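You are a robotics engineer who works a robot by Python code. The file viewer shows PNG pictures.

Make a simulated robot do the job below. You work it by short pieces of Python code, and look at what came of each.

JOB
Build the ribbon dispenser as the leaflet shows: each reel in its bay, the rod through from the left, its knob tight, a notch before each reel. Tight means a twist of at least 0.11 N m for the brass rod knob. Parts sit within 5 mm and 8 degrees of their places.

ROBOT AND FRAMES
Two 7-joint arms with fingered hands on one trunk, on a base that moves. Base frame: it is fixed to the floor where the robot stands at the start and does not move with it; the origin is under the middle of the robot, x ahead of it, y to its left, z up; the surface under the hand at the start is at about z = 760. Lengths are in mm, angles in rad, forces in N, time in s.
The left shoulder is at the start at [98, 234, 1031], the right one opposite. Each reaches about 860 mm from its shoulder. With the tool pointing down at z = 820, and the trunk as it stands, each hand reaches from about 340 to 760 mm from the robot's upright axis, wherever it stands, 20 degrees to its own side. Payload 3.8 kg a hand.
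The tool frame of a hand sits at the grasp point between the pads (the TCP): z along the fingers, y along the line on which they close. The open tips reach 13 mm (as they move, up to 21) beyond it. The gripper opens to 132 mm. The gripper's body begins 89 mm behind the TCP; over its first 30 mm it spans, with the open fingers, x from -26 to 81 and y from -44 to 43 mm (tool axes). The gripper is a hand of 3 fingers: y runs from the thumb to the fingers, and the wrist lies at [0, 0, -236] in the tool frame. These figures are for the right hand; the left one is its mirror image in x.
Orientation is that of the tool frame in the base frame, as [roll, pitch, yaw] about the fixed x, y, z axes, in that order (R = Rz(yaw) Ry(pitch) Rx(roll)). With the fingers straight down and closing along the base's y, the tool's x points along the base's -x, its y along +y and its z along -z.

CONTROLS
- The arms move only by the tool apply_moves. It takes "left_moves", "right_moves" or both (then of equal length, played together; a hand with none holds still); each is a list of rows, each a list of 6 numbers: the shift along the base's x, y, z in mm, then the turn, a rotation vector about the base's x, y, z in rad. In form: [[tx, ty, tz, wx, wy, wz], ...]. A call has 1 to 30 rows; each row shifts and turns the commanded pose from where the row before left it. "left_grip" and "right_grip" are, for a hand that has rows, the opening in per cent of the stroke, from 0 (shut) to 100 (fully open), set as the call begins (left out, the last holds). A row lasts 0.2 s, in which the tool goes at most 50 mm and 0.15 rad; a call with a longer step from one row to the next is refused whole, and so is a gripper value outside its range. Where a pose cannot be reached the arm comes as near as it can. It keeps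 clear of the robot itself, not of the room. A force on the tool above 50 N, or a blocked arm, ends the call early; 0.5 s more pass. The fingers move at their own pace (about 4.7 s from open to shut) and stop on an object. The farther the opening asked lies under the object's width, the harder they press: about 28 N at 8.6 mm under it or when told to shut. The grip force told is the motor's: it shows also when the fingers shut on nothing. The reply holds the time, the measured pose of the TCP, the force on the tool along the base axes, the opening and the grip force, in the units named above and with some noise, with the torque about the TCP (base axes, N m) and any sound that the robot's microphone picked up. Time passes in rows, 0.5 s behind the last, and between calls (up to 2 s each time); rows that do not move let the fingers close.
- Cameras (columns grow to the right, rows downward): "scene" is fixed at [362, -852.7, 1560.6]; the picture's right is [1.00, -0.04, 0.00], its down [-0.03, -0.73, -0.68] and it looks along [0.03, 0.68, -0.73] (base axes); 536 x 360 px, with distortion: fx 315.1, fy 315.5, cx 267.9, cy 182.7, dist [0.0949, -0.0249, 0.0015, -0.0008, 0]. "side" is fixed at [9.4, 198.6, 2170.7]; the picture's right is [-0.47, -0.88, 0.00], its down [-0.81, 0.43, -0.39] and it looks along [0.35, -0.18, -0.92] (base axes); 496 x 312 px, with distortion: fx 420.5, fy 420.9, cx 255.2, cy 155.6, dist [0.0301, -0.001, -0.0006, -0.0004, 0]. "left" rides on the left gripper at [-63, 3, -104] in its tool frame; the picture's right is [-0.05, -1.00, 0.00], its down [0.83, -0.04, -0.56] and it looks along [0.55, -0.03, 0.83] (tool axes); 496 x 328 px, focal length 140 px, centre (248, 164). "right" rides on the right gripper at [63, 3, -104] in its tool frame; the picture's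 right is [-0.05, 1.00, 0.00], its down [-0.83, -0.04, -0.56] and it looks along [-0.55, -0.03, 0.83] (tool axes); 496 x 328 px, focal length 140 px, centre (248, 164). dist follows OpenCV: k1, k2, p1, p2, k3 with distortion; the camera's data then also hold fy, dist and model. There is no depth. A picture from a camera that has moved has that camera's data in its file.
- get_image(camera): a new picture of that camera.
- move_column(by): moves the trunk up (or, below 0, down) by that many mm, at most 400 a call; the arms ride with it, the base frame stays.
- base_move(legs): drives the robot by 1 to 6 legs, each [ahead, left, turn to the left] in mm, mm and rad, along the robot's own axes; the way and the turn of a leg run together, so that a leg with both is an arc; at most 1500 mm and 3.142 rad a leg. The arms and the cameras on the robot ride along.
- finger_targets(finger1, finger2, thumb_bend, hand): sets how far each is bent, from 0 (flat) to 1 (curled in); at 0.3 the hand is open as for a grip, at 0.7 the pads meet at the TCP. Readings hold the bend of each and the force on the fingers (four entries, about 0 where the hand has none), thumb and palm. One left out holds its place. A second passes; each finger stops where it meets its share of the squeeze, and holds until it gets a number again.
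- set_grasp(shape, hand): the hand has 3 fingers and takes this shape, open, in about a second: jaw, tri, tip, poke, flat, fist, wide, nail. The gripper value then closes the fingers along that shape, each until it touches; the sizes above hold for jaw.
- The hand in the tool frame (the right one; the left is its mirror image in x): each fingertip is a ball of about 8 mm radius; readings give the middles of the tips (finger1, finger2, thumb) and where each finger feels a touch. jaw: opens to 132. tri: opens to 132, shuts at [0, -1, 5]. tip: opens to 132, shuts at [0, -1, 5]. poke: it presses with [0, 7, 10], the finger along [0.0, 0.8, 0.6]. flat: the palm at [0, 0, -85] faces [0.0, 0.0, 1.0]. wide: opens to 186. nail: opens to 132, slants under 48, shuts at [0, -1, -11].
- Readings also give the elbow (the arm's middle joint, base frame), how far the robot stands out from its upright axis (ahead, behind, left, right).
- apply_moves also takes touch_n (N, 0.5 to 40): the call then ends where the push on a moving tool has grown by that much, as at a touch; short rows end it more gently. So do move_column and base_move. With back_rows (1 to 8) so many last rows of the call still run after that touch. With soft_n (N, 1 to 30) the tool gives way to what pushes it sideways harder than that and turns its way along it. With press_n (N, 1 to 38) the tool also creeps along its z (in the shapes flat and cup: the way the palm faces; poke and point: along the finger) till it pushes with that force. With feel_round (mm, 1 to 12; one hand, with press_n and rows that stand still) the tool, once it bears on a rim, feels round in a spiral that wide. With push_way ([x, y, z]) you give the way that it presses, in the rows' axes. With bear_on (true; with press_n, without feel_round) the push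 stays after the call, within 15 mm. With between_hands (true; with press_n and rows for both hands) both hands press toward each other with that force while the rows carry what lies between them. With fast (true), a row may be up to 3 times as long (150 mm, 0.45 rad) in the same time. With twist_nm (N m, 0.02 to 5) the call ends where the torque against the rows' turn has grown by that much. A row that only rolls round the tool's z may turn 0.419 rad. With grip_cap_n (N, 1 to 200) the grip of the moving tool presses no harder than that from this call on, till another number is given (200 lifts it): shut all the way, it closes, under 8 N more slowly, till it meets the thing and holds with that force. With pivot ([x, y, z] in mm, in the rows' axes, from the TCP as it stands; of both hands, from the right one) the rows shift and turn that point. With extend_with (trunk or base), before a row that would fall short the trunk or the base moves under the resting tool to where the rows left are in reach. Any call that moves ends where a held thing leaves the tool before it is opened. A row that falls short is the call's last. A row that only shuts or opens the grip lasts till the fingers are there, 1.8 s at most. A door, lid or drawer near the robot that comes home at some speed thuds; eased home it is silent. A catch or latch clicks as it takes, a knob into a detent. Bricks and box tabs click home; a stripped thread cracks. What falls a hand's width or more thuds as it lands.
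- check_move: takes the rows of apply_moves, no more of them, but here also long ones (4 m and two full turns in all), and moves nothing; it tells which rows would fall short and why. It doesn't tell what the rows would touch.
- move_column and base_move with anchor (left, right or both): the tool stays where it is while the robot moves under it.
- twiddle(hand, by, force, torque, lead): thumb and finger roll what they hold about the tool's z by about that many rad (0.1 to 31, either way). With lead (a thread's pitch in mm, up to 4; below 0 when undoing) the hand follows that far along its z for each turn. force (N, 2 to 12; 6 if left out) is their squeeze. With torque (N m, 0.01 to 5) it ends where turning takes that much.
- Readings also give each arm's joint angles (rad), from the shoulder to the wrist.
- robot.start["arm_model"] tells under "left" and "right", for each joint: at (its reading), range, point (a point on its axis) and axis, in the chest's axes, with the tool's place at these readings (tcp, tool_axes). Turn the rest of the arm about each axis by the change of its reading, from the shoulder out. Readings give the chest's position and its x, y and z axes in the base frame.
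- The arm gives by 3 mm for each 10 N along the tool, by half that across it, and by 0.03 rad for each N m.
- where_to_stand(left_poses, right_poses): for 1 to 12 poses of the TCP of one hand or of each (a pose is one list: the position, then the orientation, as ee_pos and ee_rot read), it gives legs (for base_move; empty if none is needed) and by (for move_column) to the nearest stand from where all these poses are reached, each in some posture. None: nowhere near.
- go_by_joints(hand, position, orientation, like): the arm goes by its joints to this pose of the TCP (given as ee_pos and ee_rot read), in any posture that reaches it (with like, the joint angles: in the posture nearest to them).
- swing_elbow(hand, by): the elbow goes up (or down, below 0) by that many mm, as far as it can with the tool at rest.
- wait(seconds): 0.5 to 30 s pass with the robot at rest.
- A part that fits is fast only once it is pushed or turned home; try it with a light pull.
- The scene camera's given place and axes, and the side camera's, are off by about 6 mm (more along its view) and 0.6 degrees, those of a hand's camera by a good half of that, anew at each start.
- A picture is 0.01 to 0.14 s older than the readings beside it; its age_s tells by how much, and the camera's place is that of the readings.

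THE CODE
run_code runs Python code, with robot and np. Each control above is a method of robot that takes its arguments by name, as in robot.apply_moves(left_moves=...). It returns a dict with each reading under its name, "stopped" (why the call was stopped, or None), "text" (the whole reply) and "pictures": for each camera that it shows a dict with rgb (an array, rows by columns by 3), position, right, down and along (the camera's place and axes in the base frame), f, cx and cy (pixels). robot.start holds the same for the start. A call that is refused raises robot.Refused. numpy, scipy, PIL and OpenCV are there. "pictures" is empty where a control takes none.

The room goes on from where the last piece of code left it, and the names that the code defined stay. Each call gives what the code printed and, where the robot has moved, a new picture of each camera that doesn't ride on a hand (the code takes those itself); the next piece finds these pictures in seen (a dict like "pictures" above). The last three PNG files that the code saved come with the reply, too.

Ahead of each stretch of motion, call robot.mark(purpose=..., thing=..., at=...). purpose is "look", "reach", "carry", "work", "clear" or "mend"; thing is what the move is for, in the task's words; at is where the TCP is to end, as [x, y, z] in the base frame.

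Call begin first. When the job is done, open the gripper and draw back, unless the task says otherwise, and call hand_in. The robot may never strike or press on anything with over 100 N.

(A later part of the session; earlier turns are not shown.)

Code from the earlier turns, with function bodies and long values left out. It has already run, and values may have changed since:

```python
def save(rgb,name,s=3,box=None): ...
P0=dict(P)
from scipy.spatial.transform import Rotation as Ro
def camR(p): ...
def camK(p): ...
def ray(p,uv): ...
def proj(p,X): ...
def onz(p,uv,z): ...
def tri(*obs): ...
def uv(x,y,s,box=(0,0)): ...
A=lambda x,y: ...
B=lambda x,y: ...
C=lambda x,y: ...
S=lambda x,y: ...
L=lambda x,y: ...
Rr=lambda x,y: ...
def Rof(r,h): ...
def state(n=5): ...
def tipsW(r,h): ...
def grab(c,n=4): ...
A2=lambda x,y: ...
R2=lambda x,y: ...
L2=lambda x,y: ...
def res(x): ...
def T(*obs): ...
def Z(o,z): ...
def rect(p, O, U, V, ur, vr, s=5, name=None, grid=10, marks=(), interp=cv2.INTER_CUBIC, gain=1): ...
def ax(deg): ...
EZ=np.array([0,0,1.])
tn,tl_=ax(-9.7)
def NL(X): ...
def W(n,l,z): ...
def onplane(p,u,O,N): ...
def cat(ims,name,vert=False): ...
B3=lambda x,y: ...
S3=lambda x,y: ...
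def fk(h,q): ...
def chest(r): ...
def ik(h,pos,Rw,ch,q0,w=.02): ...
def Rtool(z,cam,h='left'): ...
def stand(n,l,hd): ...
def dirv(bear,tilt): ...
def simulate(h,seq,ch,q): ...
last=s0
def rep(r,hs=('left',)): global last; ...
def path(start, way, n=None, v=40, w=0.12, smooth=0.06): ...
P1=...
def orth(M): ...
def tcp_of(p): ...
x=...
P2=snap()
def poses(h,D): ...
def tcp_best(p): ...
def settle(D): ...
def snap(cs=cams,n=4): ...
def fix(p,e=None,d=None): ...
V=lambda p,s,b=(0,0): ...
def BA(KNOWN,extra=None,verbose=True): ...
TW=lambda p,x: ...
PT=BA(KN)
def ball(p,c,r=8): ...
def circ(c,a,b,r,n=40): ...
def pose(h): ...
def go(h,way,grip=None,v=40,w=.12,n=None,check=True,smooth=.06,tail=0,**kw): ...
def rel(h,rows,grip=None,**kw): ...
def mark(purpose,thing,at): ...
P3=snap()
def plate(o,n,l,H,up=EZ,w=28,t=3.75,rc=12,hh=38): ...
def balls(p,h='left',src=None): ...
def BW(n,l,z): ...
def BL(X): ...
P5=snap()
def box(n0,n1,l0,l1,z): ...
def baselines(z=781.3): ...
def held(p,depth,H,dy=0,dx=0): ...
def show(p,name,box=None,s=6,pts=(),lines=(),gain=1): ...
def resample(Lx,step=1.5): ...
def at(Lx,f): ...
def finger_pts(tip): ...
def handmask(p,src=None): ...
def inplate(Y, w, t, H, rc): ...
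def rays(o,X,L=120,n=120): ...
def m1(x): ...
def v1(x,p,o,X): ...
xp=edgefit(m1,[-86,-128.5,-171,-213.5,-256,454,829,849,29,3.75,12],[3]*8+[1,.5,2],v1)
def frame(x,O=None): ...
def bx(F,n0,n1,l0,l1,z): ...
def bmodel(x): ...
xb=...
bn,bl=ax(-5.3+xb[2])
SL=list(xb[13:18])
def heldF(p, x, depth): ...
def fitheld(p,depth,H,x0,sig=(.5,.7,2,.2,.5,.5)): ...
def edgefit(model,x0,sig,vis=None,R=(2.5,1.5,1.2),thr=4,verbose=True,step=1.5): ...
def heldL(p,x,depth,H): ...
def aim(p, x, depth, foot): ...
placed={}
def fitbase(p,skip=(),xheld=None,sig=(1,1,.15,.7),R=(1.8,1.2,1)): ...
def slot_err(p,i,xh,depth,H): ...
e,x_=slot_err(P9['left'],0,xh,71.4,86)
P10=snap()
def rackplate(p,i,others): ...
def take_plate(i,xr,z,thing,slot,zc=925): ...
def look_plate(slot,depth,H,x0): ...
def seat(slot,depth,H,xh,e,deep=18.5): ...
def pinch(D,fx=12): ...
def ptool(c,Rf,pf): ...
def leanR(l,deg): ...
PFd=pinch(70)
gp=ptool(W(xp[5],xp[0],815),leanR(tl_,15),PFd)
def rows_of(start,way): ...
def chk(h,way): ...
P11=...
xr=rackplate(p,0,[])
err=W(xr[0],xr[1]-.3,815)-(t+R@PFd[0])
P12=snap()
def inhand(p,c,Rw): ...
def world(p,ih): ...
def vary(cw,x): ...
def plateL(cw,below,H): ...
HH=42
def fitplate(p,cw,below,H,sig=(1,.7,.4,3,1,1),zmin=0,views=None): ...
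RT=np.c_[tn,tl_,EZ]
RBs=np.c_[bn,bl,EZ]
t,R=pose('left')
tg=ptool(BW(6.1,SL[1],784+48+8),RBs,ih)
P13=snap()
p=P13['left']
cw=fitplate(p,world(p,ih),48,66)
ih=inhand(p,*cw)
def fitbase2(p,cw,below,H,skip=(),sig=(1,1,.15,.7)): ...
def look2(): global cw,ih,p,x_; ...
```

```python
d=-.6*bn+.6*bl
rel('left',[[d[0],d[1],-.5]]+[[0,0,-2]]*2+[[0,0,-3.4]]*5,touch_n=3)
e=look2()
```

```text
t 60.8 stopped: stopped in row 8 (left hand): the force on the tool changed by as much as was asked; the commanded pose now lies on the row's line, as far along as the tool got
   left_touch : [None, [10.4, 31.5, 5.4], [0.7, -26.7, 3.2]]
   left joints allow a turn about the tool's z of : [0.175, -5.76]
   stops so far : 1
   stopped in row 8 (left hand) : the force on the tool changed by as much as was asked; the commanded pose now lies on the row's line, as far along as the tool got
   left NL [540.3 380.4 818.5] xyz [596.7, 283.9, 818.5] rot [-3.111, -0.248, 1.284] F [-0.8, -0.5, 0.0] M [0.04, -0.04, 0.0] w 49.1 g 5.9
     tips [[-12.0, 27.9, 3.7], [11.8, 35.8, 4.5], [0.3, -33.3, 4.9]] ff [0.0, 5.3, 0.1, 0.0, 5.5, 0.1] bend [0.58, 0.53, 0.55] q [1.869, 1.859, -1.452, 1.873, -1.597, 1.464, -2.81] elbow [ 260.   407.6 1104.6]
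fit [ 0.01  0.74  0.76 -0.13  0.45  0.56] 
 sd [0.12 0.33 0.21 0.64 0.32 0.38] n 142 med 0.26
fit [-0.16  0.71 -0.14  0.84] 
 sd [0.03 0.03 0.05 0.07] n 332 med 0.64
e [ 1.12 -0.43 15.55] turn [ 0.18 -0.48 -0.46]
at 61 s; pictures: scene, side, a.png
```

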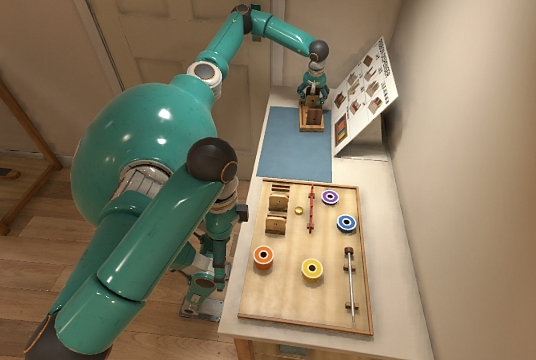

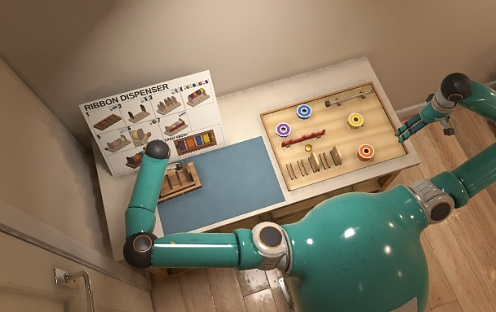

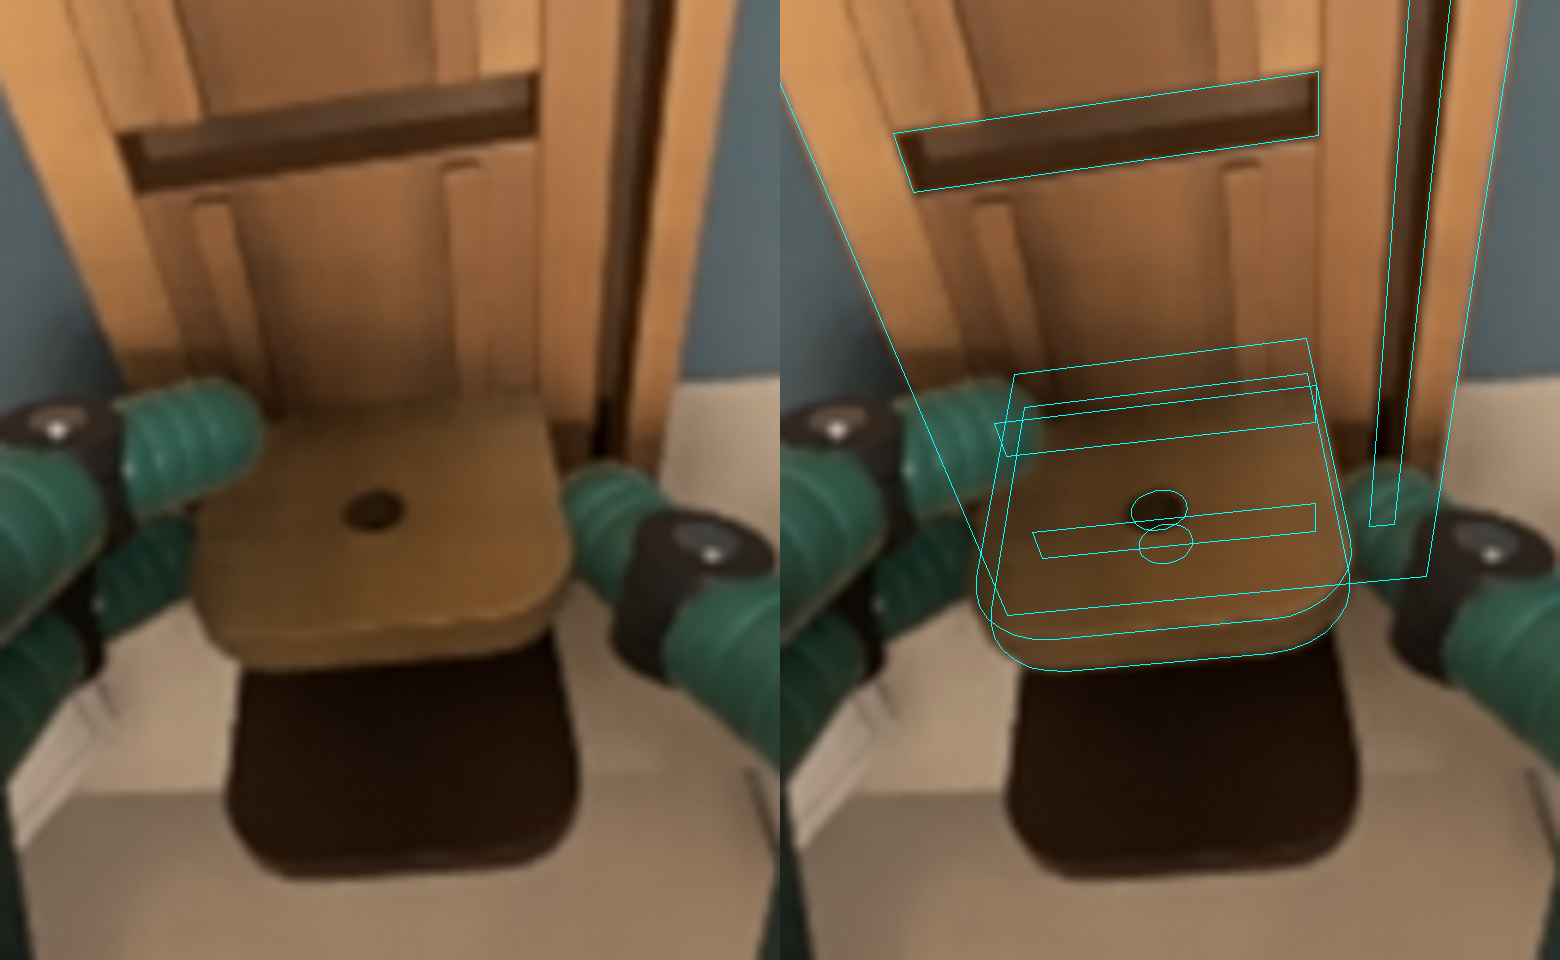

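```python
def release_and_reach(slot,rack,thing,nxt):
    t,R=pose('left'); mark('clear',thing,t+EZ*70)
    rel('left',[[0,0,0]],grip=56); placed[slot]=834.5
    gp=ptool(W(xp[5],xp[rack],815),leanR(tl_,15),PFd); mark('reach',nxt,gp[0])
    go('left',[(t+EZ*72,R),(gp[0]+EZ*75,gp[1]),(gp[0]+EZ*28,gp[1])],smooth=.03)
    return gp
def grip_div(gp,rack,slot,thing):
    global ih,p
    go('left',[gp],v=15)
    t,R=pose('left'); err=NL(gp[0]-t); print('err',err); assert abs(err[1])<1.8
    rel('left',[[0,0,0]],grip=36)
    assert last['left_finger forces'][4]>4
    t,R=pose('left'); ih=(R.T@(W(xp[5],xp[rack],815)-t)*[1,0,1]+[0,1,0],R.T@RT)
    mark('carry',thing,ptool(BW(6.1,SL[slot],816.5),RBs,ih)[0]); tg=ptool(BW(6.1,SL[slot]+.5,784+48+6),RBs,ih)
    go('left',[(t+EZ*30,R),(t+EZ*100+tl_*60,R),ptool(BW(4,-110,928),RBs,ih),ptool(BW(6.1,SL[slot]-5,920),RBs,ih),(tg[0]+EZ*20,tg[1]),tg],v=30,w=.1,smooth=.02)
def look2(slot,sig=(1,.5,.3,1.5,.5,.7)):
    global p,cw,ih,x_
    p=snap(['left'])['left']; cw=fitplate(p,world(p,ih),48,66,sig=sig,zmin=784); ih=inhand(p,*cw); x_=fitbase2(p,cw,48,66,(slot,))
    e=frame(x_)(x_[10],x_[13+slot],x_[3])-(cw[0]-48*cw[1][:,2]); print('e',(e@RBs).round(2),'turn',np.degrees(Ro.from_matrix(cw[1].T@RBs).as_rotvec()).round(2))
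    cat([show(p,None,(185,70,315,230),5),show(p,None,(185,70,315,230),5,lines=plateL(cw,48,66)+bmodel(x_))],'a.png'); return e
gp=release_and_reach(1,2,'first divider','second divider'); P14=snap()
grip_div(gp,2,2,'second divider'); e=look2(2,(1.5,.7,.4,1.5,.5,1))
```

```text
t 62.0 stopped: None
   left_mean force : [0.13, -0.06, 0.47]
   right_mean force : [0.0, 0.27, -0.01]
   left joints allow a turn about the tool's z of : [0.175, -5.76]
   stops so far : 1
   left NL [540.3 380.5 818.5] xyz [596.7, 284.0, 818.5] rot [-3.111, -0.248, 1.284] F [-0.5, -0.5, 0.0] M [0.02, -0.01, 0.0] w 74.1 g 0.2
     tips [[-12.5, 44.2, 5.3], [11.7, 45.8, 5.9], [-0.3, -46.0, 4.5]] ff [0.0, 0.0, 0.0, 0.1, 0.0, 0.0] bend [0.48, 0.47, 0.48] q [1.869, 1.859, -1.452, 1.871, -1.597, 1.464, -2.812] elbow [ 260.   407.6 1104.6]
t 66.4 stopped: None
   left joints allow a turn about the tool's z of : [1.571, -4.887]
   stops so far : 1
   left NL [ 452.8 -177.   846.3] xyz [416.5, -250.8, 846.3] rot [-3.111, -0.261, 1.217] F [0.1, 0.1, 0.1] M [0.0, -0.02, -0.02] w 74.1 g 0.1
     tips [[-12.4, 45.0, 4.2], [12.5, 46.1, 6.2], [-0.3, -46.0, 4.5]] ff [0.1, 0.0, 0.0, 0.0, 0.0, 0.0] bend [0.48, 0.47, 0.48] q [2.346, 0.431, -1.431, 1.798, -1.304, 1.686, -1.496] elbow [ 496.6   54.  1111.8]
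t 67.6 stopped: None
   left joints allow a turn about the tool's z of : [1.396, -4.887]
   stops so far : 1
   left NL [ 455.5 -178.2  815. ] xyz [419.0, -252.4, 815.0] rot [-3.113, -0.259, 1.229] F [0.2, -0.2, -0.2] M [0.02, -0.01, 0.02] w 74.1 g 0.0
     tips [[-12.4, 45.0, 4.2], [12.5, 46.1, 6.2], [-0.3, -46.0, 4.5]] ff [0.0, 0.0, 0.1, 0.0, 0.1, 0.1] bend [0.48, 0.47, 0.48] q [2.295, 0.412, -1.473, 1.796, -1.363, 1.648, -1.482] elbow [ 501.    50.6 1092.3]
err [-1.5  1.   2.3]
t 68.7 stopped: None
   left_mean force : [-0.07, 0.08, -0.18]
   left_touch : [None, [11.0, 34.4, 4.4], [0.6, -22.9, 4.1]]
   right_mean force : [-0.09, -0.02, 0.04]
   left joints allow a turn about the tool's z of : [1.396, -4.887]
   stops so far : 1
   left NL [ 455.5 -178.2  815.2] xyz [419.0, -252.4, 815.2] rot [-3.113, -0.259, 1.229] F [0.4, -1.3, -0.4] M [0.01, -0.04, -0.01] w 45.5 g 7.5
     tips [[-11.9, 17.1, 2.7], [12.1, 39.1, 6.1], [0.2, -29.3, 3.0]] ff [0.0, 12.3, 0.0, 0.0, 12.3, 0.0] bend [0.66, 0.51, 0.57] q [2.295, 0.412, -1.473, 1.798, -1.363, 1.648, -1.482] elbow [ 501.    50.6 1092.3]
t 73.9 stopped: None
   left_touch : [None, [9.7, 29.7, 5.3], [1.9, -26.4, 5.2]]
   left joints allow a turn about the tool's z of : [0.349, -5.585]
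   stops so far : 1
   left NL [543.8 331.1 838.9] xyz [591.8, 234.7, 838.9] rot [-3.108, -0.259, 1.299] F [0.2, 0.1, -0.9] M [-0.02, 0.02, 0.0] w 48.8 g 3.9
     tips [[-11.9, 28.1, 5.7], [12.3, 36.4, 5.8], [0.1, -34.1, 3.3]] ff [0.0, 4.2, 0.0, 0.0, 4.2, 0.0] bend [0.58, 0.53, 0.55] q [1.969, 1.792, -1.45, 1.943, -1.581, 1.576, -2.662] elbow [ 281.1  403.1 1102.8]
fit [-0.36  1.06  0.54 -0.26  0.29  0.67] 
 sd [0.12 0.28 0.23 0.19 0.27 0.31] n 213 med 0.36
fit [-0.7  -0.18 -0.15  0.04] 
 sd [0.05 0.06 0.05 0.1 ] n 323 med 0.64
e [ 0.34 -4.24 -7.27] turn [ 0.25 -0.54 -0.67]
at 74 s; pictures: scene, side, a.png
```

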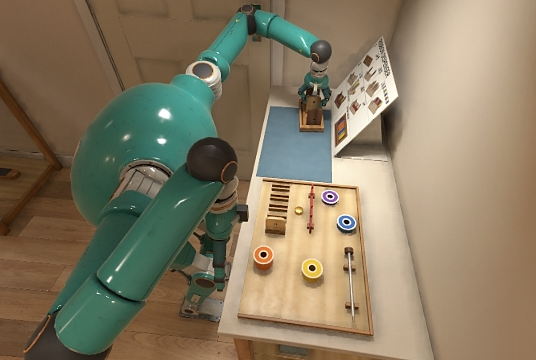

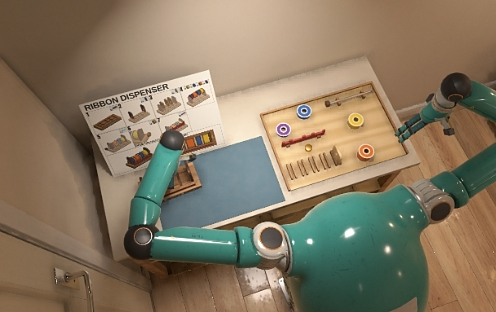

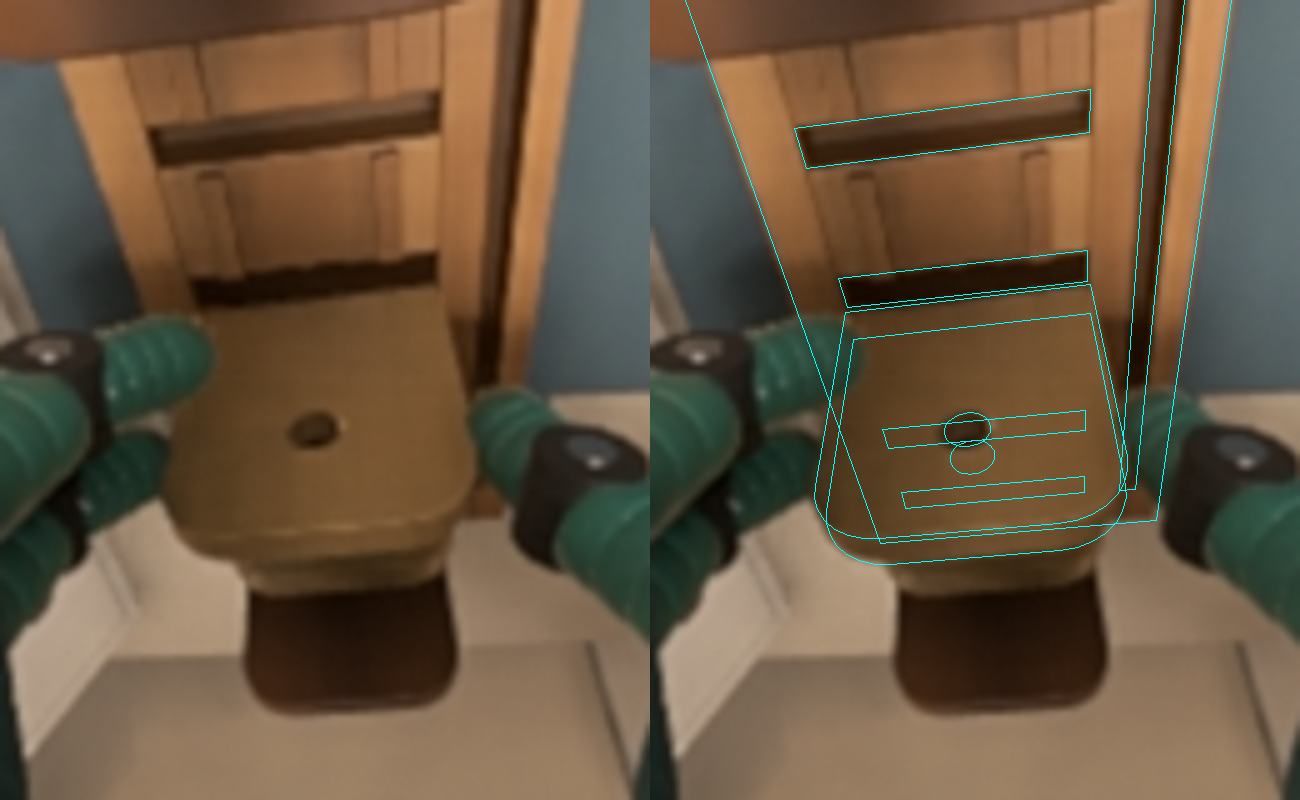

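```python
def seat2(slot,e):
    if np.linalg.norm(e[:2])>.9:
        d=e+EZ*2.5; w=Ro.from_matrix(RBs@cw[1].T).as_rotvec()*[0,0,1]; rel('left',[np.r_[d,w]*.5]*2); e=look2(slot)
    assert np.linalg.norm(e[:2])<1.8
    tot=-e[2]+19; rel('left',[[e[0]*.8,e[1]*.8,-.5]]+[[0,0,-2]]+[[0,0,-(tot-2.5)/5]]*5,touch_n=3)
    return look2(slot)
e=seat2(2,e)
```

```text
t 74.6 stopped: None
   left_touch : [None, [9.8, 30.0, 4.7], [0.8, -26.7, 4.7]]
   left joints allow a turn about the tool's z of : [0.349, -5.585]
   stops so far : 1
   left NL [545.7 324.7 834.5] xyz [592.6, 228.1, 834.5] rot [-3.109, -0.259, 1.289] F [0.7, 0.2, 0.4] M [0.01, 0.0, 0.0] w 48.8 g 3.9
     tips [[-11.9, 28.1, 5.7], [12.3, 36.4, 5.8], [0.1, -34.1, 3.3]] ff [0.1, 4.1, 0.0, 0.0, 4.3, 0.1] bend [0.58, 0.53, 0.55] q [1.962, 1.782, -1.452, 1.955, -1.587, 1.566, -2.648] elbow [ 281.8  405.7 1105. ]
fit [-0.22  0.27 -0.08  1.14  0.09  0.21] 
 sd [0.12 0.25 0.2  0.18 0.28 0.33] n 200 med 0.35
fit [-0.36  0.21 -0.07 -0.33] 
 sd [0.05 0.03 0.04 0.08] n 347 med 0.57
e [-0.29  1.22 -3.06] turn [-0.88 -0.57 -0.31]
t 76.7 stopped: stopped in row 7 (left hand): the force on the tool changed by as much as was asked; the commanded pose now lies on the row's line, as far along as the tool got
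   left_touch : [None, [10.1, 29.9, 4.9], [0.5, -27.0, 4.7]]
   left joints allow a turn about the tool's z of : [0.349, -5.585]
   stops so far : 1
   stopped in row 7 (left hand) : the force on the tool changed by as much as was asked; the commanded pose now lies on the row's line, as far along as the tool got
   left NL [544.3 326.  817. ] xyz [591.4, 229.6, 817.0] rot [-3.109, -0.257, 1.289] F [-1.2, 0.0, -0.4] M [0.01, -0.01, -0.01] w 48.9 g 4.2
     tips [[-11.9, 28.1, 5.7], [12.3, 36.4, 5.8], [0.1, -34.1, 3.3]] ff [0.1, 4.5, 0.0, 0.1, 4.8, 0.1] bend [0.58, 0.53, 0.55] q [1.922, 1.773, -1.463, 1.957, -1.611, 1.522, -2.635] elbow [ 285.5  399.8 1102.2]
fit [-0.64  1.85  1.02 -2.5   0.38 -0.1 ] 
 sd [0.17 0.35 0.23 0.71 0.36 0.46] n 106 med 0.38
fit [-0.54  0.38 -0.07 -0.17] 
 sd [0.06 0.03 0.04 0.08] n 257 med 0.53
e [ 0.87  0.38 13.92] turn [ 1.63 -0.94 -0.29]
at 77 s; pictures: scene, side, a.png
```

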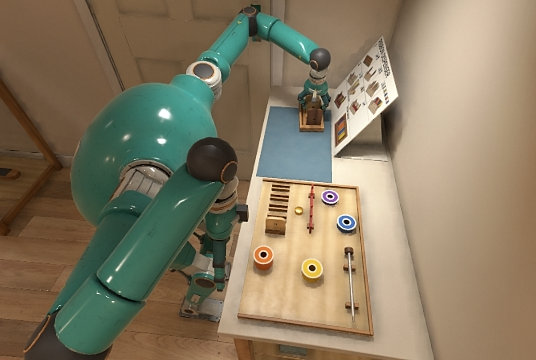

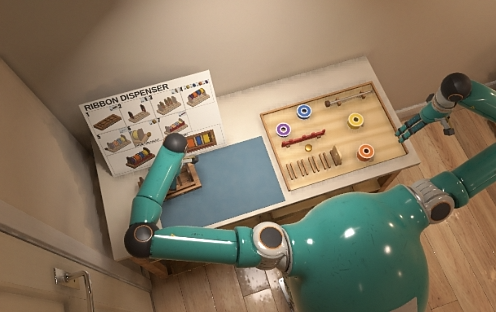

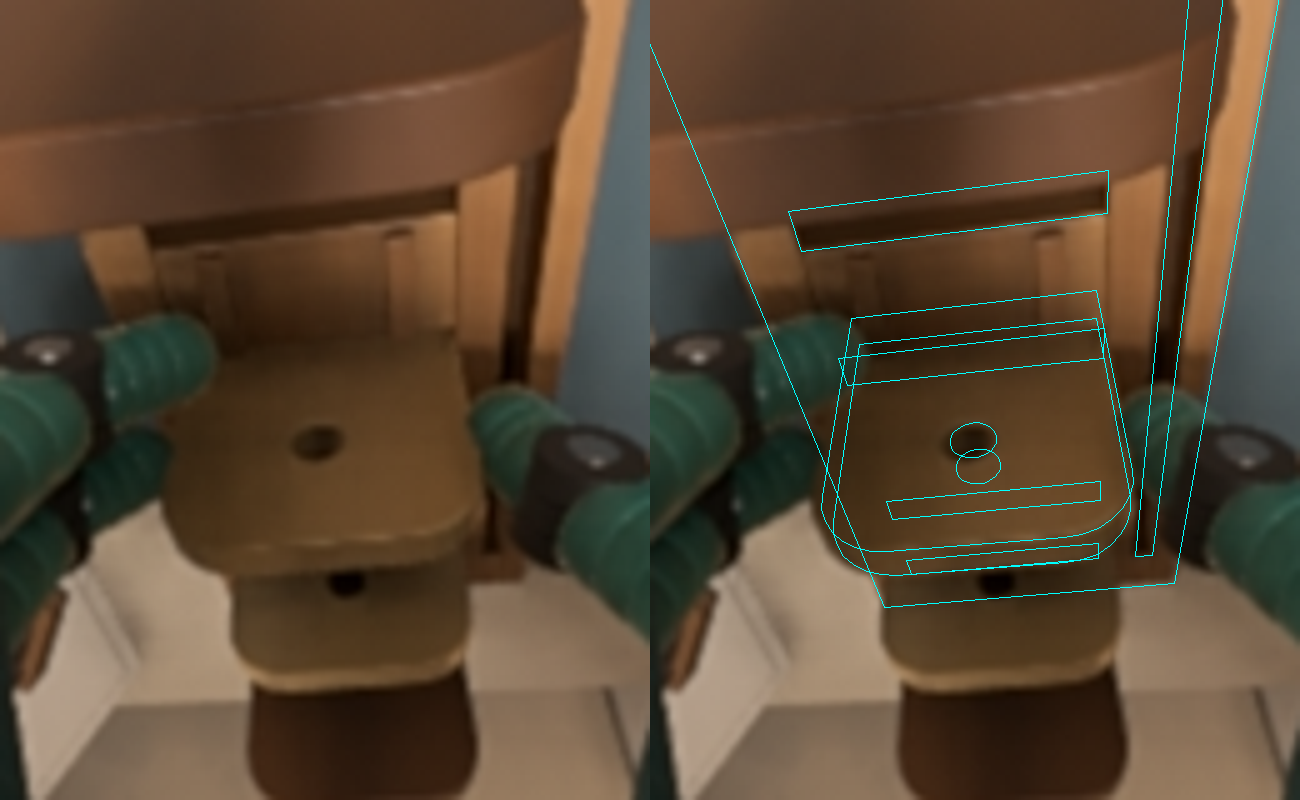

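```python
t,R=pose('left'); mark('clear','second divider',t+EZ*70)
rel('left',[[0,0,0]],grip=56); placed[2]=834.5
gp=ptool(W(xp[5],xp[4]+.5,815.5),leanR(tl_,2),PFd); mark('reach','third divider',gp[0])
go('left',[(t+EZ*72,R),(gp[0]+EZ*75,gp[1]),(gp[0]+EZ*28,gp[1])],smooth=.03); P15=snap()
grip_div(gp,4,3,'third divider'); e=look2(3,(1.5,.7,.4,1.5,.5,1))
```

```text
t 77.9 stopped: None
   left_mean force : [-0.49, -0.08, -0.07]
   right_mean force : [0.11, 0.03, 0.0]
   left joints allow a turn about the tool's z of : [0.349, -5.585]
   stops so far : 1
   left NL [545.2 327.2 817.9] xyz [592.5, 230.7, 817.9] rot [-3.109, -0.257, 1.289] F [0.2, 0.6, -0.2] M [-0.01, 0.0, -0.01] w 74.5 g 0.0
     tips [[-11.0, 43.6, 4.7], [11.3, 44.4, 5.7], [-0.4, -45.8, 3.9]] ff [0.0, 0.0, 0.0, 0.0, 0.0, 0.0] bend [0.48, 0.47, 0.48] q [1.922, 1.772, -1.461, 1.953, -1.611, 1.522, -2.637] elbow [ 286.3  401.7 1098.9]
t 82.4 stopped: None
   left joints allow a turn about the tool's z of : [1.396, -4.887]
   stops so far : 1
   left NL [ 455.4 -260.9  847.4] xyz [404.9, -333.9, 847.4] rot [3.132, -0.038, 1.227] F [-0.1, -0.1, -0.2] M [0.0, 0.03, 0.01] w 74.6 g 0.1
     tips [[-11.0, 43.6, 4.7], [11.3, 44.4, 5.7], [-0.4, -45.8, 3.9]] ff [0.1, 0.1, 0.0, 0.0, 0.0, 0.0] bend [0.48, 0.47, 0.48] q [2.335, 0.34, -1.375, 1.679, -1.377, 1.531, -1.504] elbow [ 494.2   27.5 1101.3]
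t 83.5 stopped: None
   left joints allow a turn about the tool's z of : [1.396, -4.887]
   stops so far : 1
   left NL [ 452.9 -259.5  820. ] xyz [402.7, -332.1, 820.0] rot [3.132, -0.038, 1.227] F [-0.1, -0.8, 0.8] M [-0.01, -0.02, 0.0] w 74.6 g 0.0
     tips [[-11.0, 43.6, 4.7], [11.3, 44.4, 5.7], [-0.4, -45.8, 3.9]] ff [0.1, 0.0, 0.0, 0.0, 0.0, 0.1] bend [0.48, 0.47, 0.48] q [2.295, 0.326, -1.412, 1.696, -1.424, 1.496, -1.487] elbow [ 494.5   22.8 1084.9]
err [ 1.5 -0.5 -0. ]
t 84.6 stopped: None
   left_mean force : [0.2, 0.17, -0.29]
   left_touch : [None, [10.8, 32.7, 5.1], [0.7, -23.9, 2.7]]
   right_mean force : [0.11, -0.14, 0.09]
   left joints allow a turn about the tool's z of : [1.396, -4.887]
   stops so far : 1
   left NL [ 453.  -259.6  820.2] xyz [402.8, -332.2, 820.2] rot [3.132, -0.038, 1.227] F [0.4, 0.0, -0.4] M [0.0, -0.03, -0.01] w 46.4 g 7.5
     tips [[-12.2, 17.8, 2.4], [12.6, 38.5, 5.0], [-0.2, -30.2, 3.6]] ff [0.0, 11.1, 0.0, 0.0, 11.1, 0.0] bend [0.65, 0.52, 0.56] q [2.295, 0.326, -1.41, 1.696, -1.424, 1.494, -1.487] elbow [ 494.5   22.8 1084.9]
t 90.3 stopped: None
   left_touch : [None, [10.5, 30.0, 4.5], [0.5, -26.1, 4.1]]
   left joints allow a turn about the tool's z of : [0.175, -5.585]
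   stops so far : 1
   left NL [545.5 296.6 842.1] xyz [587.7, 200.4, 842.1] rot [3.138, -0.042, 1.304] F [-0.7, -0.5, -0.6] M [-0.01, 0.0, -0.03] w 48.6 g 3.9
     tips [[-12.4, 26.2, 3.3], [12.0, 35.7, 5.0], [-0.3, -34.3, 3.6]] ff [0.1, 4.7, 0.1, 0.0, 4.8, 0.0] bend [0.59, 0.53, 0.55] q [1.777, 1.817, -1.225, 1.911, -1.393, 1.487, -2.724] elbow [ 271.1  408.2 1102.7]
fit [-0.09  0.9   0.9   0.05  0.09  1.07] 
 sd [0.17 0.24 0.32 0.15 0.32 0.29] n 201 med 0.41
fit [-0.94  1.14 -0.09 -0.14] 
 sd [0.06 0.04 0.04 0.17] n 345 med 0.5
e [ 0.86 -1.52 -5.57] turn [-0.37 -0.44 -1.19]
at 90 s; pictures: scene, side, a.png
```

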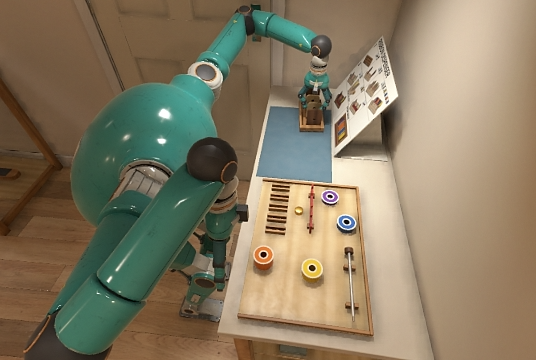

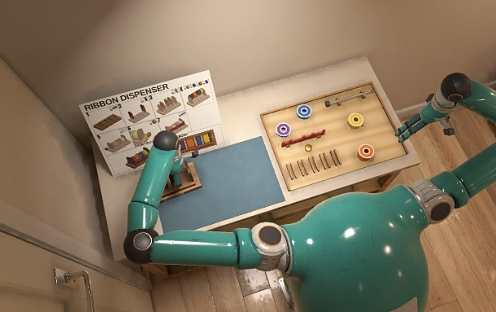

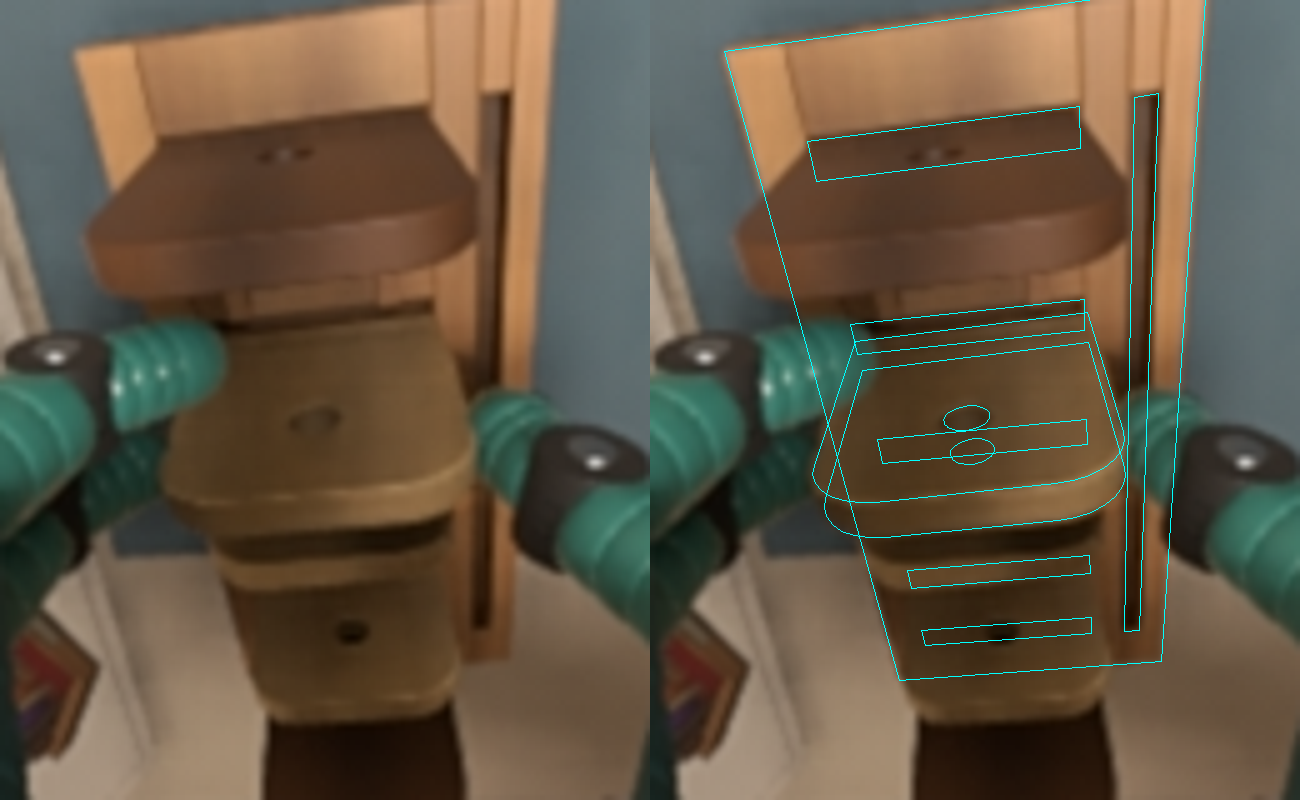

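```python
e=seat2(3,e)
REEL={}
for nm,vs_ in dict(orange=[P2['left'],P10['left'],P2['right'],P1['right'],P3['left']],yellow=[P2['left'],P2['right'],P1['right'],P15['left']],purple=[P1['right'],P0['right'],P0['left'],P11['left'],P14['left']],blue=[P1['right'],P0['right'],P15['left'],P14['left']]).items():
    x=edgefit(lambda x:[(q,circ(W(*x[:3]),tn,tl_,r)) for q in vs_ for r in x[3:]],list(NL(PT[nm]))+[27,23,12,7],[1,1,1,1,1,1,1]); REEL[nm]=x
x=REEL['orange']; show(P10['left'],'b.png',(310,110,390,175),14,lines=[circ(W(*x[:3]),tn,tl_,r) for r in x[3:]]+[circ(W(x[0],x[1],767),tn,tl_,x[3])])
show(P14['left'],'c.png',(0,0,250,200),5,lines=[circ(W(*x[:3]),tn,tl_,r) for x in (REEL['purple'],REEL['blue']) for r in x[3:]]);
```

```text
t 91.2 stopped: None
   left_touch : [None, [9.8, 30.1, 4.7], [0.9, -27.0, 3.4]]
   left joints allow a turn about the tool's z of : [0.175, -5.76]
   stops so far : 1
   left NL [546.8 295.3 838.5] xyz [588.7, 199.0, 838.5] rot [3.136, -0.034, 1.28] F [-0.3, -0.8, -0.2] M [-0.02, 0.0, -0.03] w 48.3 g 3.6
     tips [[-12.4, 26.2, 3.3], [11.7, 35.8, 5.5], [-0.3, -34.3, 3.6]] ff [0.1, 5.2, 0.0, 0.0, 5.2, 0.0] bend [0.59, 0.53, 0.55] q [1.768, 1.815, -1.227, 1.911, -1.391, 1.471, -2.749] elbow [ 270.5  405.6 1099.3]
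fit [ 0.2  -0.71  0.26 -1.41  0.69  0.31] 
 sd [0.13 0.19 0.26 0.14 0.33 0.28] n 212 med 0.45
fit [-0.53  1.14 -0.2  -0.33] 
 sd [0.06 0.04 0.04 0.18] n 351 med 0.53
e [-0.13  2.16 -2.52] turn [ 1.51 -1.06 -0.13]
Traceback (most recent call last):
  File "code36", line 2, in <module>
    e=seat2(3,e)
  File "code34", line 5, in seat2
    assert np.linalg.norm(e[:2])<1.8
           ^^^^^^^^^^^^^^^^^^^^^^^^^
AssertionError
at 91 s; pictures: scene, side, a.png
```

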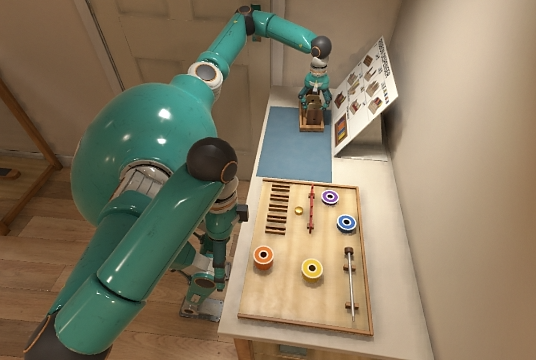

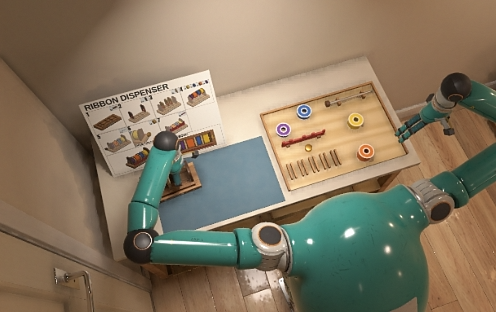

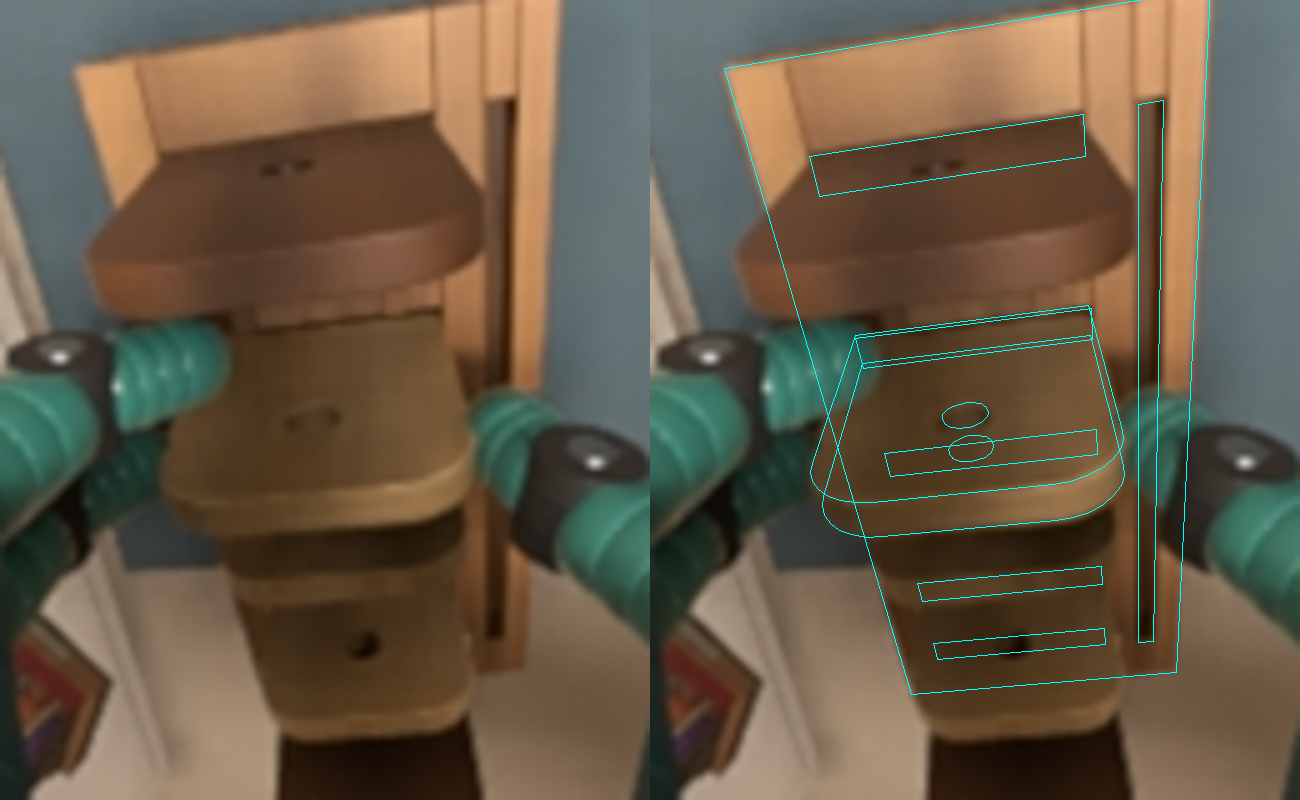

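```python
e=seat2(3,-.1*bn+.3*bl-2.5*EZ)
REEL={}
for nm,vs_ in dict(orange=[P2['left'],P10['left'],P2['right'],P1['right'],P3['left']],yellow=[P2['left'],P2['right'],P1['right'],P15['left']],purple=[P1['right'],P0['right'],P0['left'],P11['left'],P14['left']],blue=[P1['right'],P0['right'],P15['left'],P14['left']]).items():
    x=edgefit(lambda x:[(q,circ(W(*x[:3]),tn,tl_,r)) for q in vs_ for r in x[3:]],list(NL(PT[nm]))+[27,23,12,7],[1,1,1,1,1,1,1]); REEL[nm]=x
x=REEL['orange']; show(P10['left'],'b.png',(310,110,390,175),14,lines=[circ(W(*x[:3]),tn,tl_,r) for r in x[3:]]+[circ(W(x[0],x[1],767),tn,tl_,x[3])])
show(P14['left'],'c.png',(0,0,250,200),5,lines=[circ(W(*x[:3]),tn,tl_,r) for x in (REEL['purple'],REEL['blue']) for r in x[3:]]);
```

```text
t 93.3 stopped: stopped in row 7 (left hand): the force on the tool changed by as much as was asked; the commanded pose now lies on the row's line, as far along as the tool got
   left_touch : [None, [10.7, 28.6, 4.8], [0.8, -27.9, 3.9]]
   left joints allow a turn about the tool's z of : [0.175, -5.76]
   stops so far : 1
   stopped in row 7 (left hand) : the force on the tool changed by as much as was asked; the commanded pose now lies on the row's line, as far along as the tool got
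   left NL [548.4 295.  821.6] xyz [590.3, 198.4, 821.6] rot [3.136, -0.034, 1.28] F [0.5, 0.7, -1.3] M [-0.02, 0.05, 0.01] w 49.4 g 4.6
     tips [[-11.8, 27.1, 6.0], [11.8, 35.1, 6.1], [0.8, -35.0, 3.6]] ff [0.1, 4.2, 0.0, 0.0, 5.0, 0.0] bend [0.59, 0.54, 0.54] q [1.841, 1.808, -1.354, 1.915, -1.408, 1.417, -2.745] elbow [ 273.5  403.5 1101.4]
fit [-1.23  1.09  0.72  1.22  0.67  0.25] 
 sd [0.14 0.29 0.24 0.69 0.39 0.32] n 146 med 0.48
fit [-0.36  1.09 -0.15 -0.13] 
 sd [0.06 0.04 0.04 0.14] n 311 med 0.47
e [ 0.79  0.27 13.96] turn [ 0.28 -1.74 -0.41]
fit [ 433.26 -357.15  805.25   28.     23.62    8.08    8.06] 
 sd [0.04 0.07 0.07 0.04 0.04 0.07 0.07] n 1261 med 0.35
fit [ 563.52 -374.95  798.22   28.08   23.75   13.18    8.58] 
 sd [0.04 0.05 0.06 0.04 0.04 0.04 0.05] n 918 med 0.53
fit [ 614.87 -111.92  783.54   28.1    23.5     8.      7.98] 
 sd [0.08 0.05 0.08 0.05 0.05 0.09 0.1 ] n 1008 med 0.45
fit [ 662.16 -209.9   788.63   28.16   23.74   13.31    8.11] 
 sd [0.37 0.11 0.25 0.07 0.06 0.07 0.09] n 967 med 0.48
at 93 s; pictures: scene, side, a.png, b.png, c.png
```

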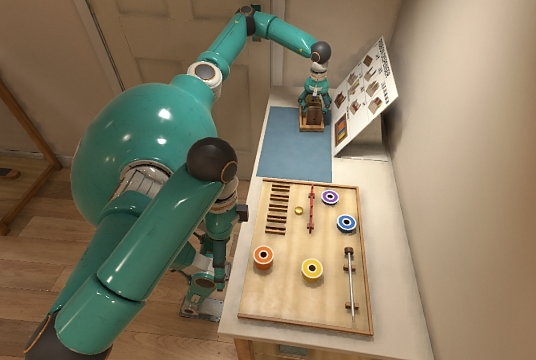

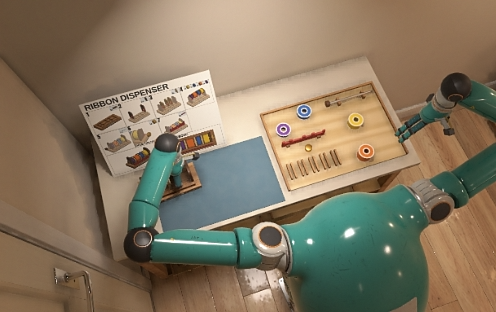

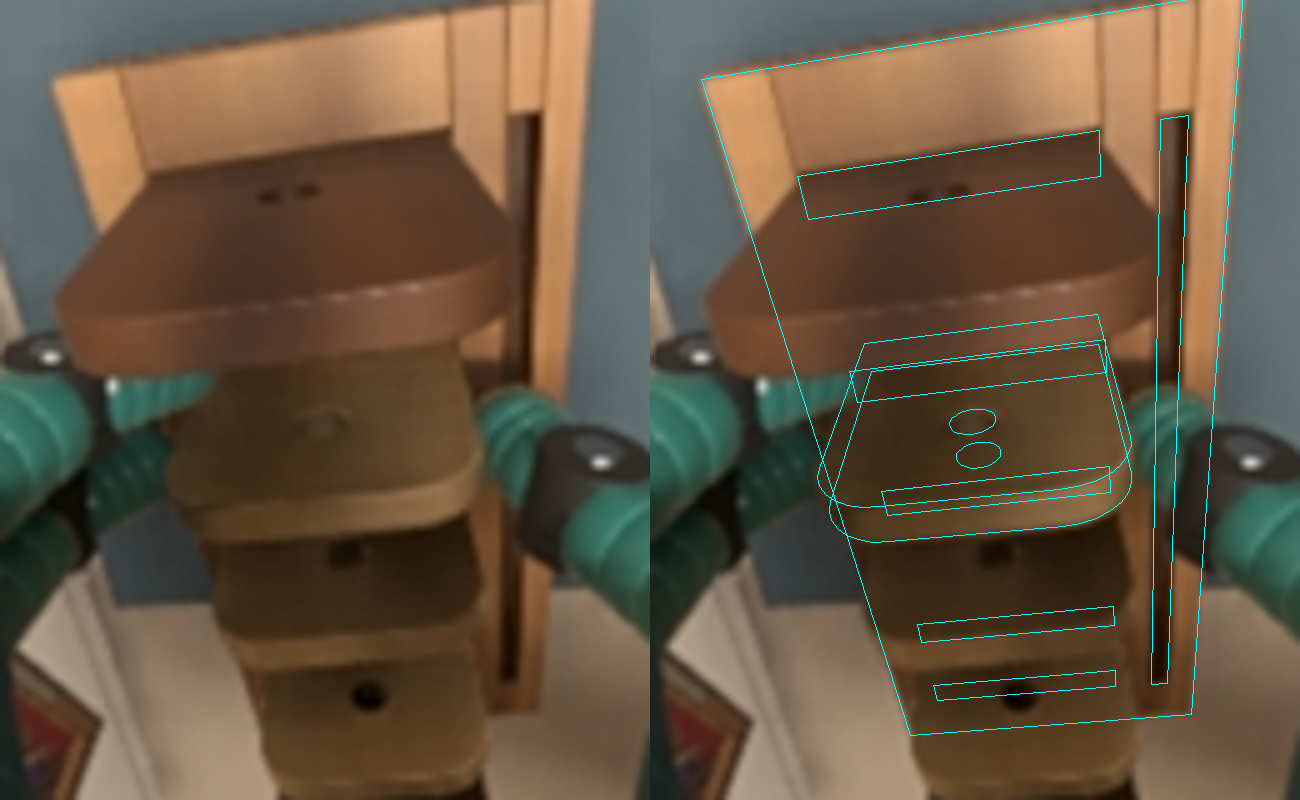

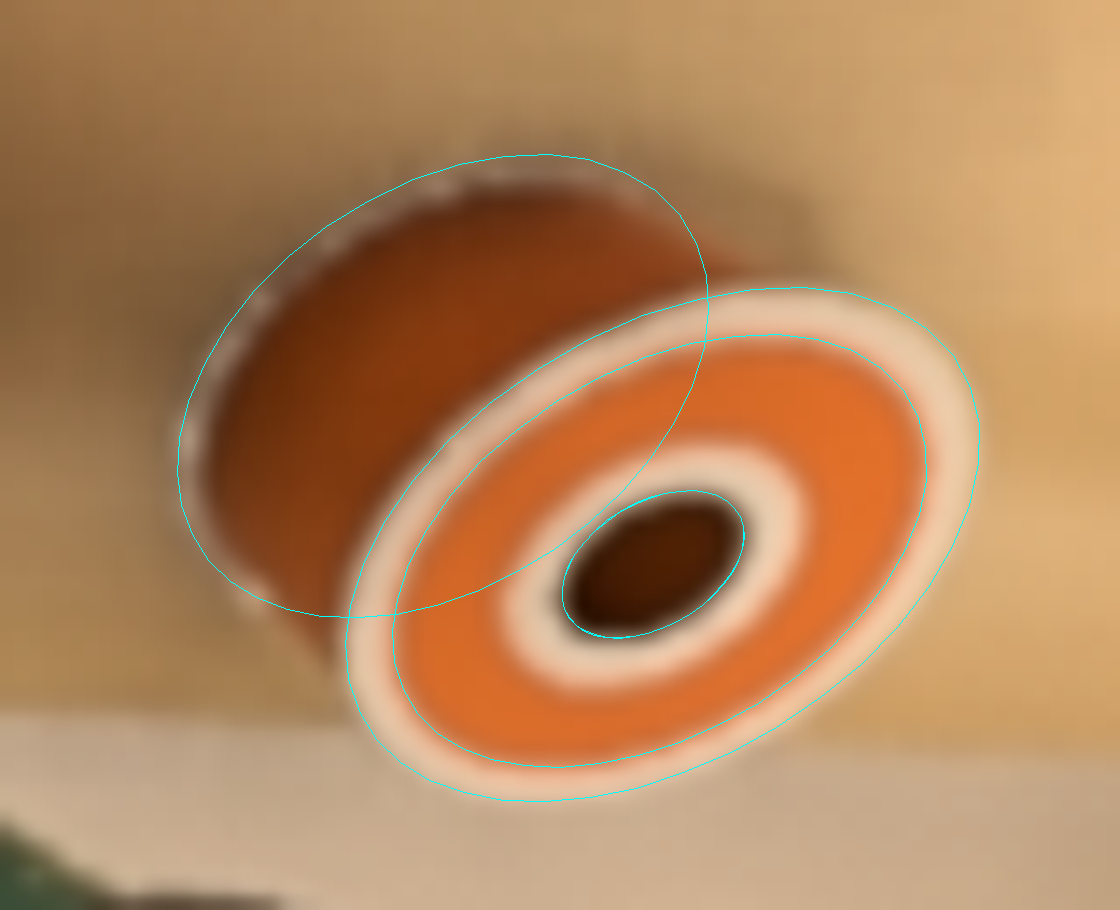

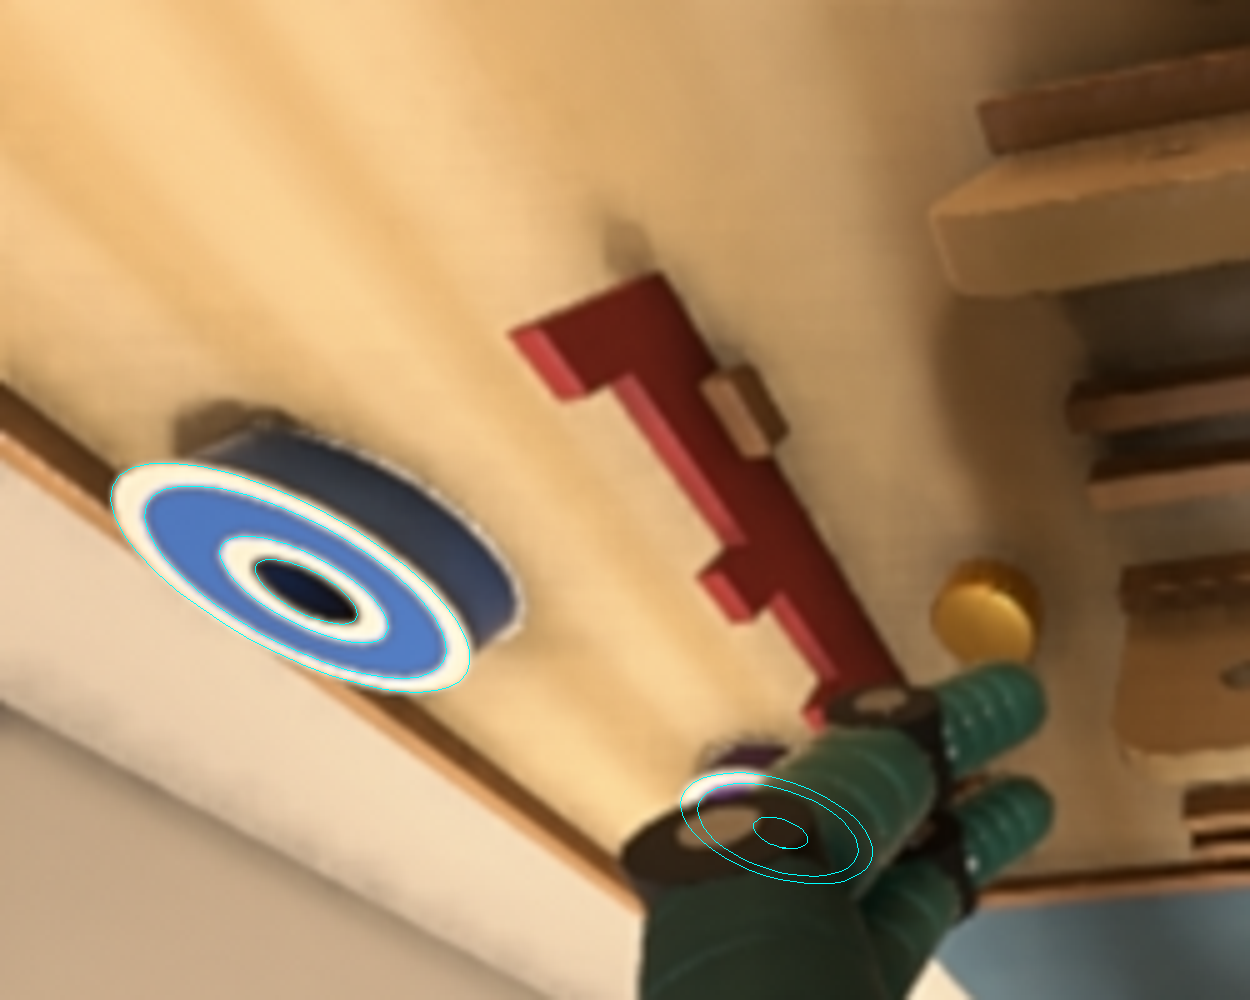

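```python
def toolpts(src,X): return (src['R'].T@(X-src['tcp'])).round(0)
X,e_=T(B3(813,407),C(708,565)); print('box',toolpts(P0['right'],X),e_)
X,e_=T(B3(632,410),C(887,845)); print('cam',toolpts(P0['right'],X),e_)
src=P5['left']; a=rect(P5['scene'],src['tcp'],-src['R'][:,0],src['R'][:,2],(-90,130),(-290,30),3,grid=20)
src=P0['right']; b=rect(P0['scene'],src['tcp'],-src['R'][:,0],src['R'][:,2],(-130,90),(-290,30),3,grid=20)
cat([a,b],'a.png')
src=P14['left']; a=rect(P14['scene'],src['tcp'],src['R'][:,1],src['R'][:,2],(-90,90),(-290,30),3,grid=20);b=rect(P14['right'],src['tcp'],src['R'][:,1],src['R'][:,2],(-90,90),(-130,30),5,grid=20)
cat([a,b],'b.png'); show(P10['right'],'c.png',(248,100,496,328),4);
```

```text
box [ -37.    1. -121.] [2.0, 2.0]
cam [  71.    4. -120.] [1.5, 1.5]
at 93 s; pictures: a.png, b.png, c.png
```

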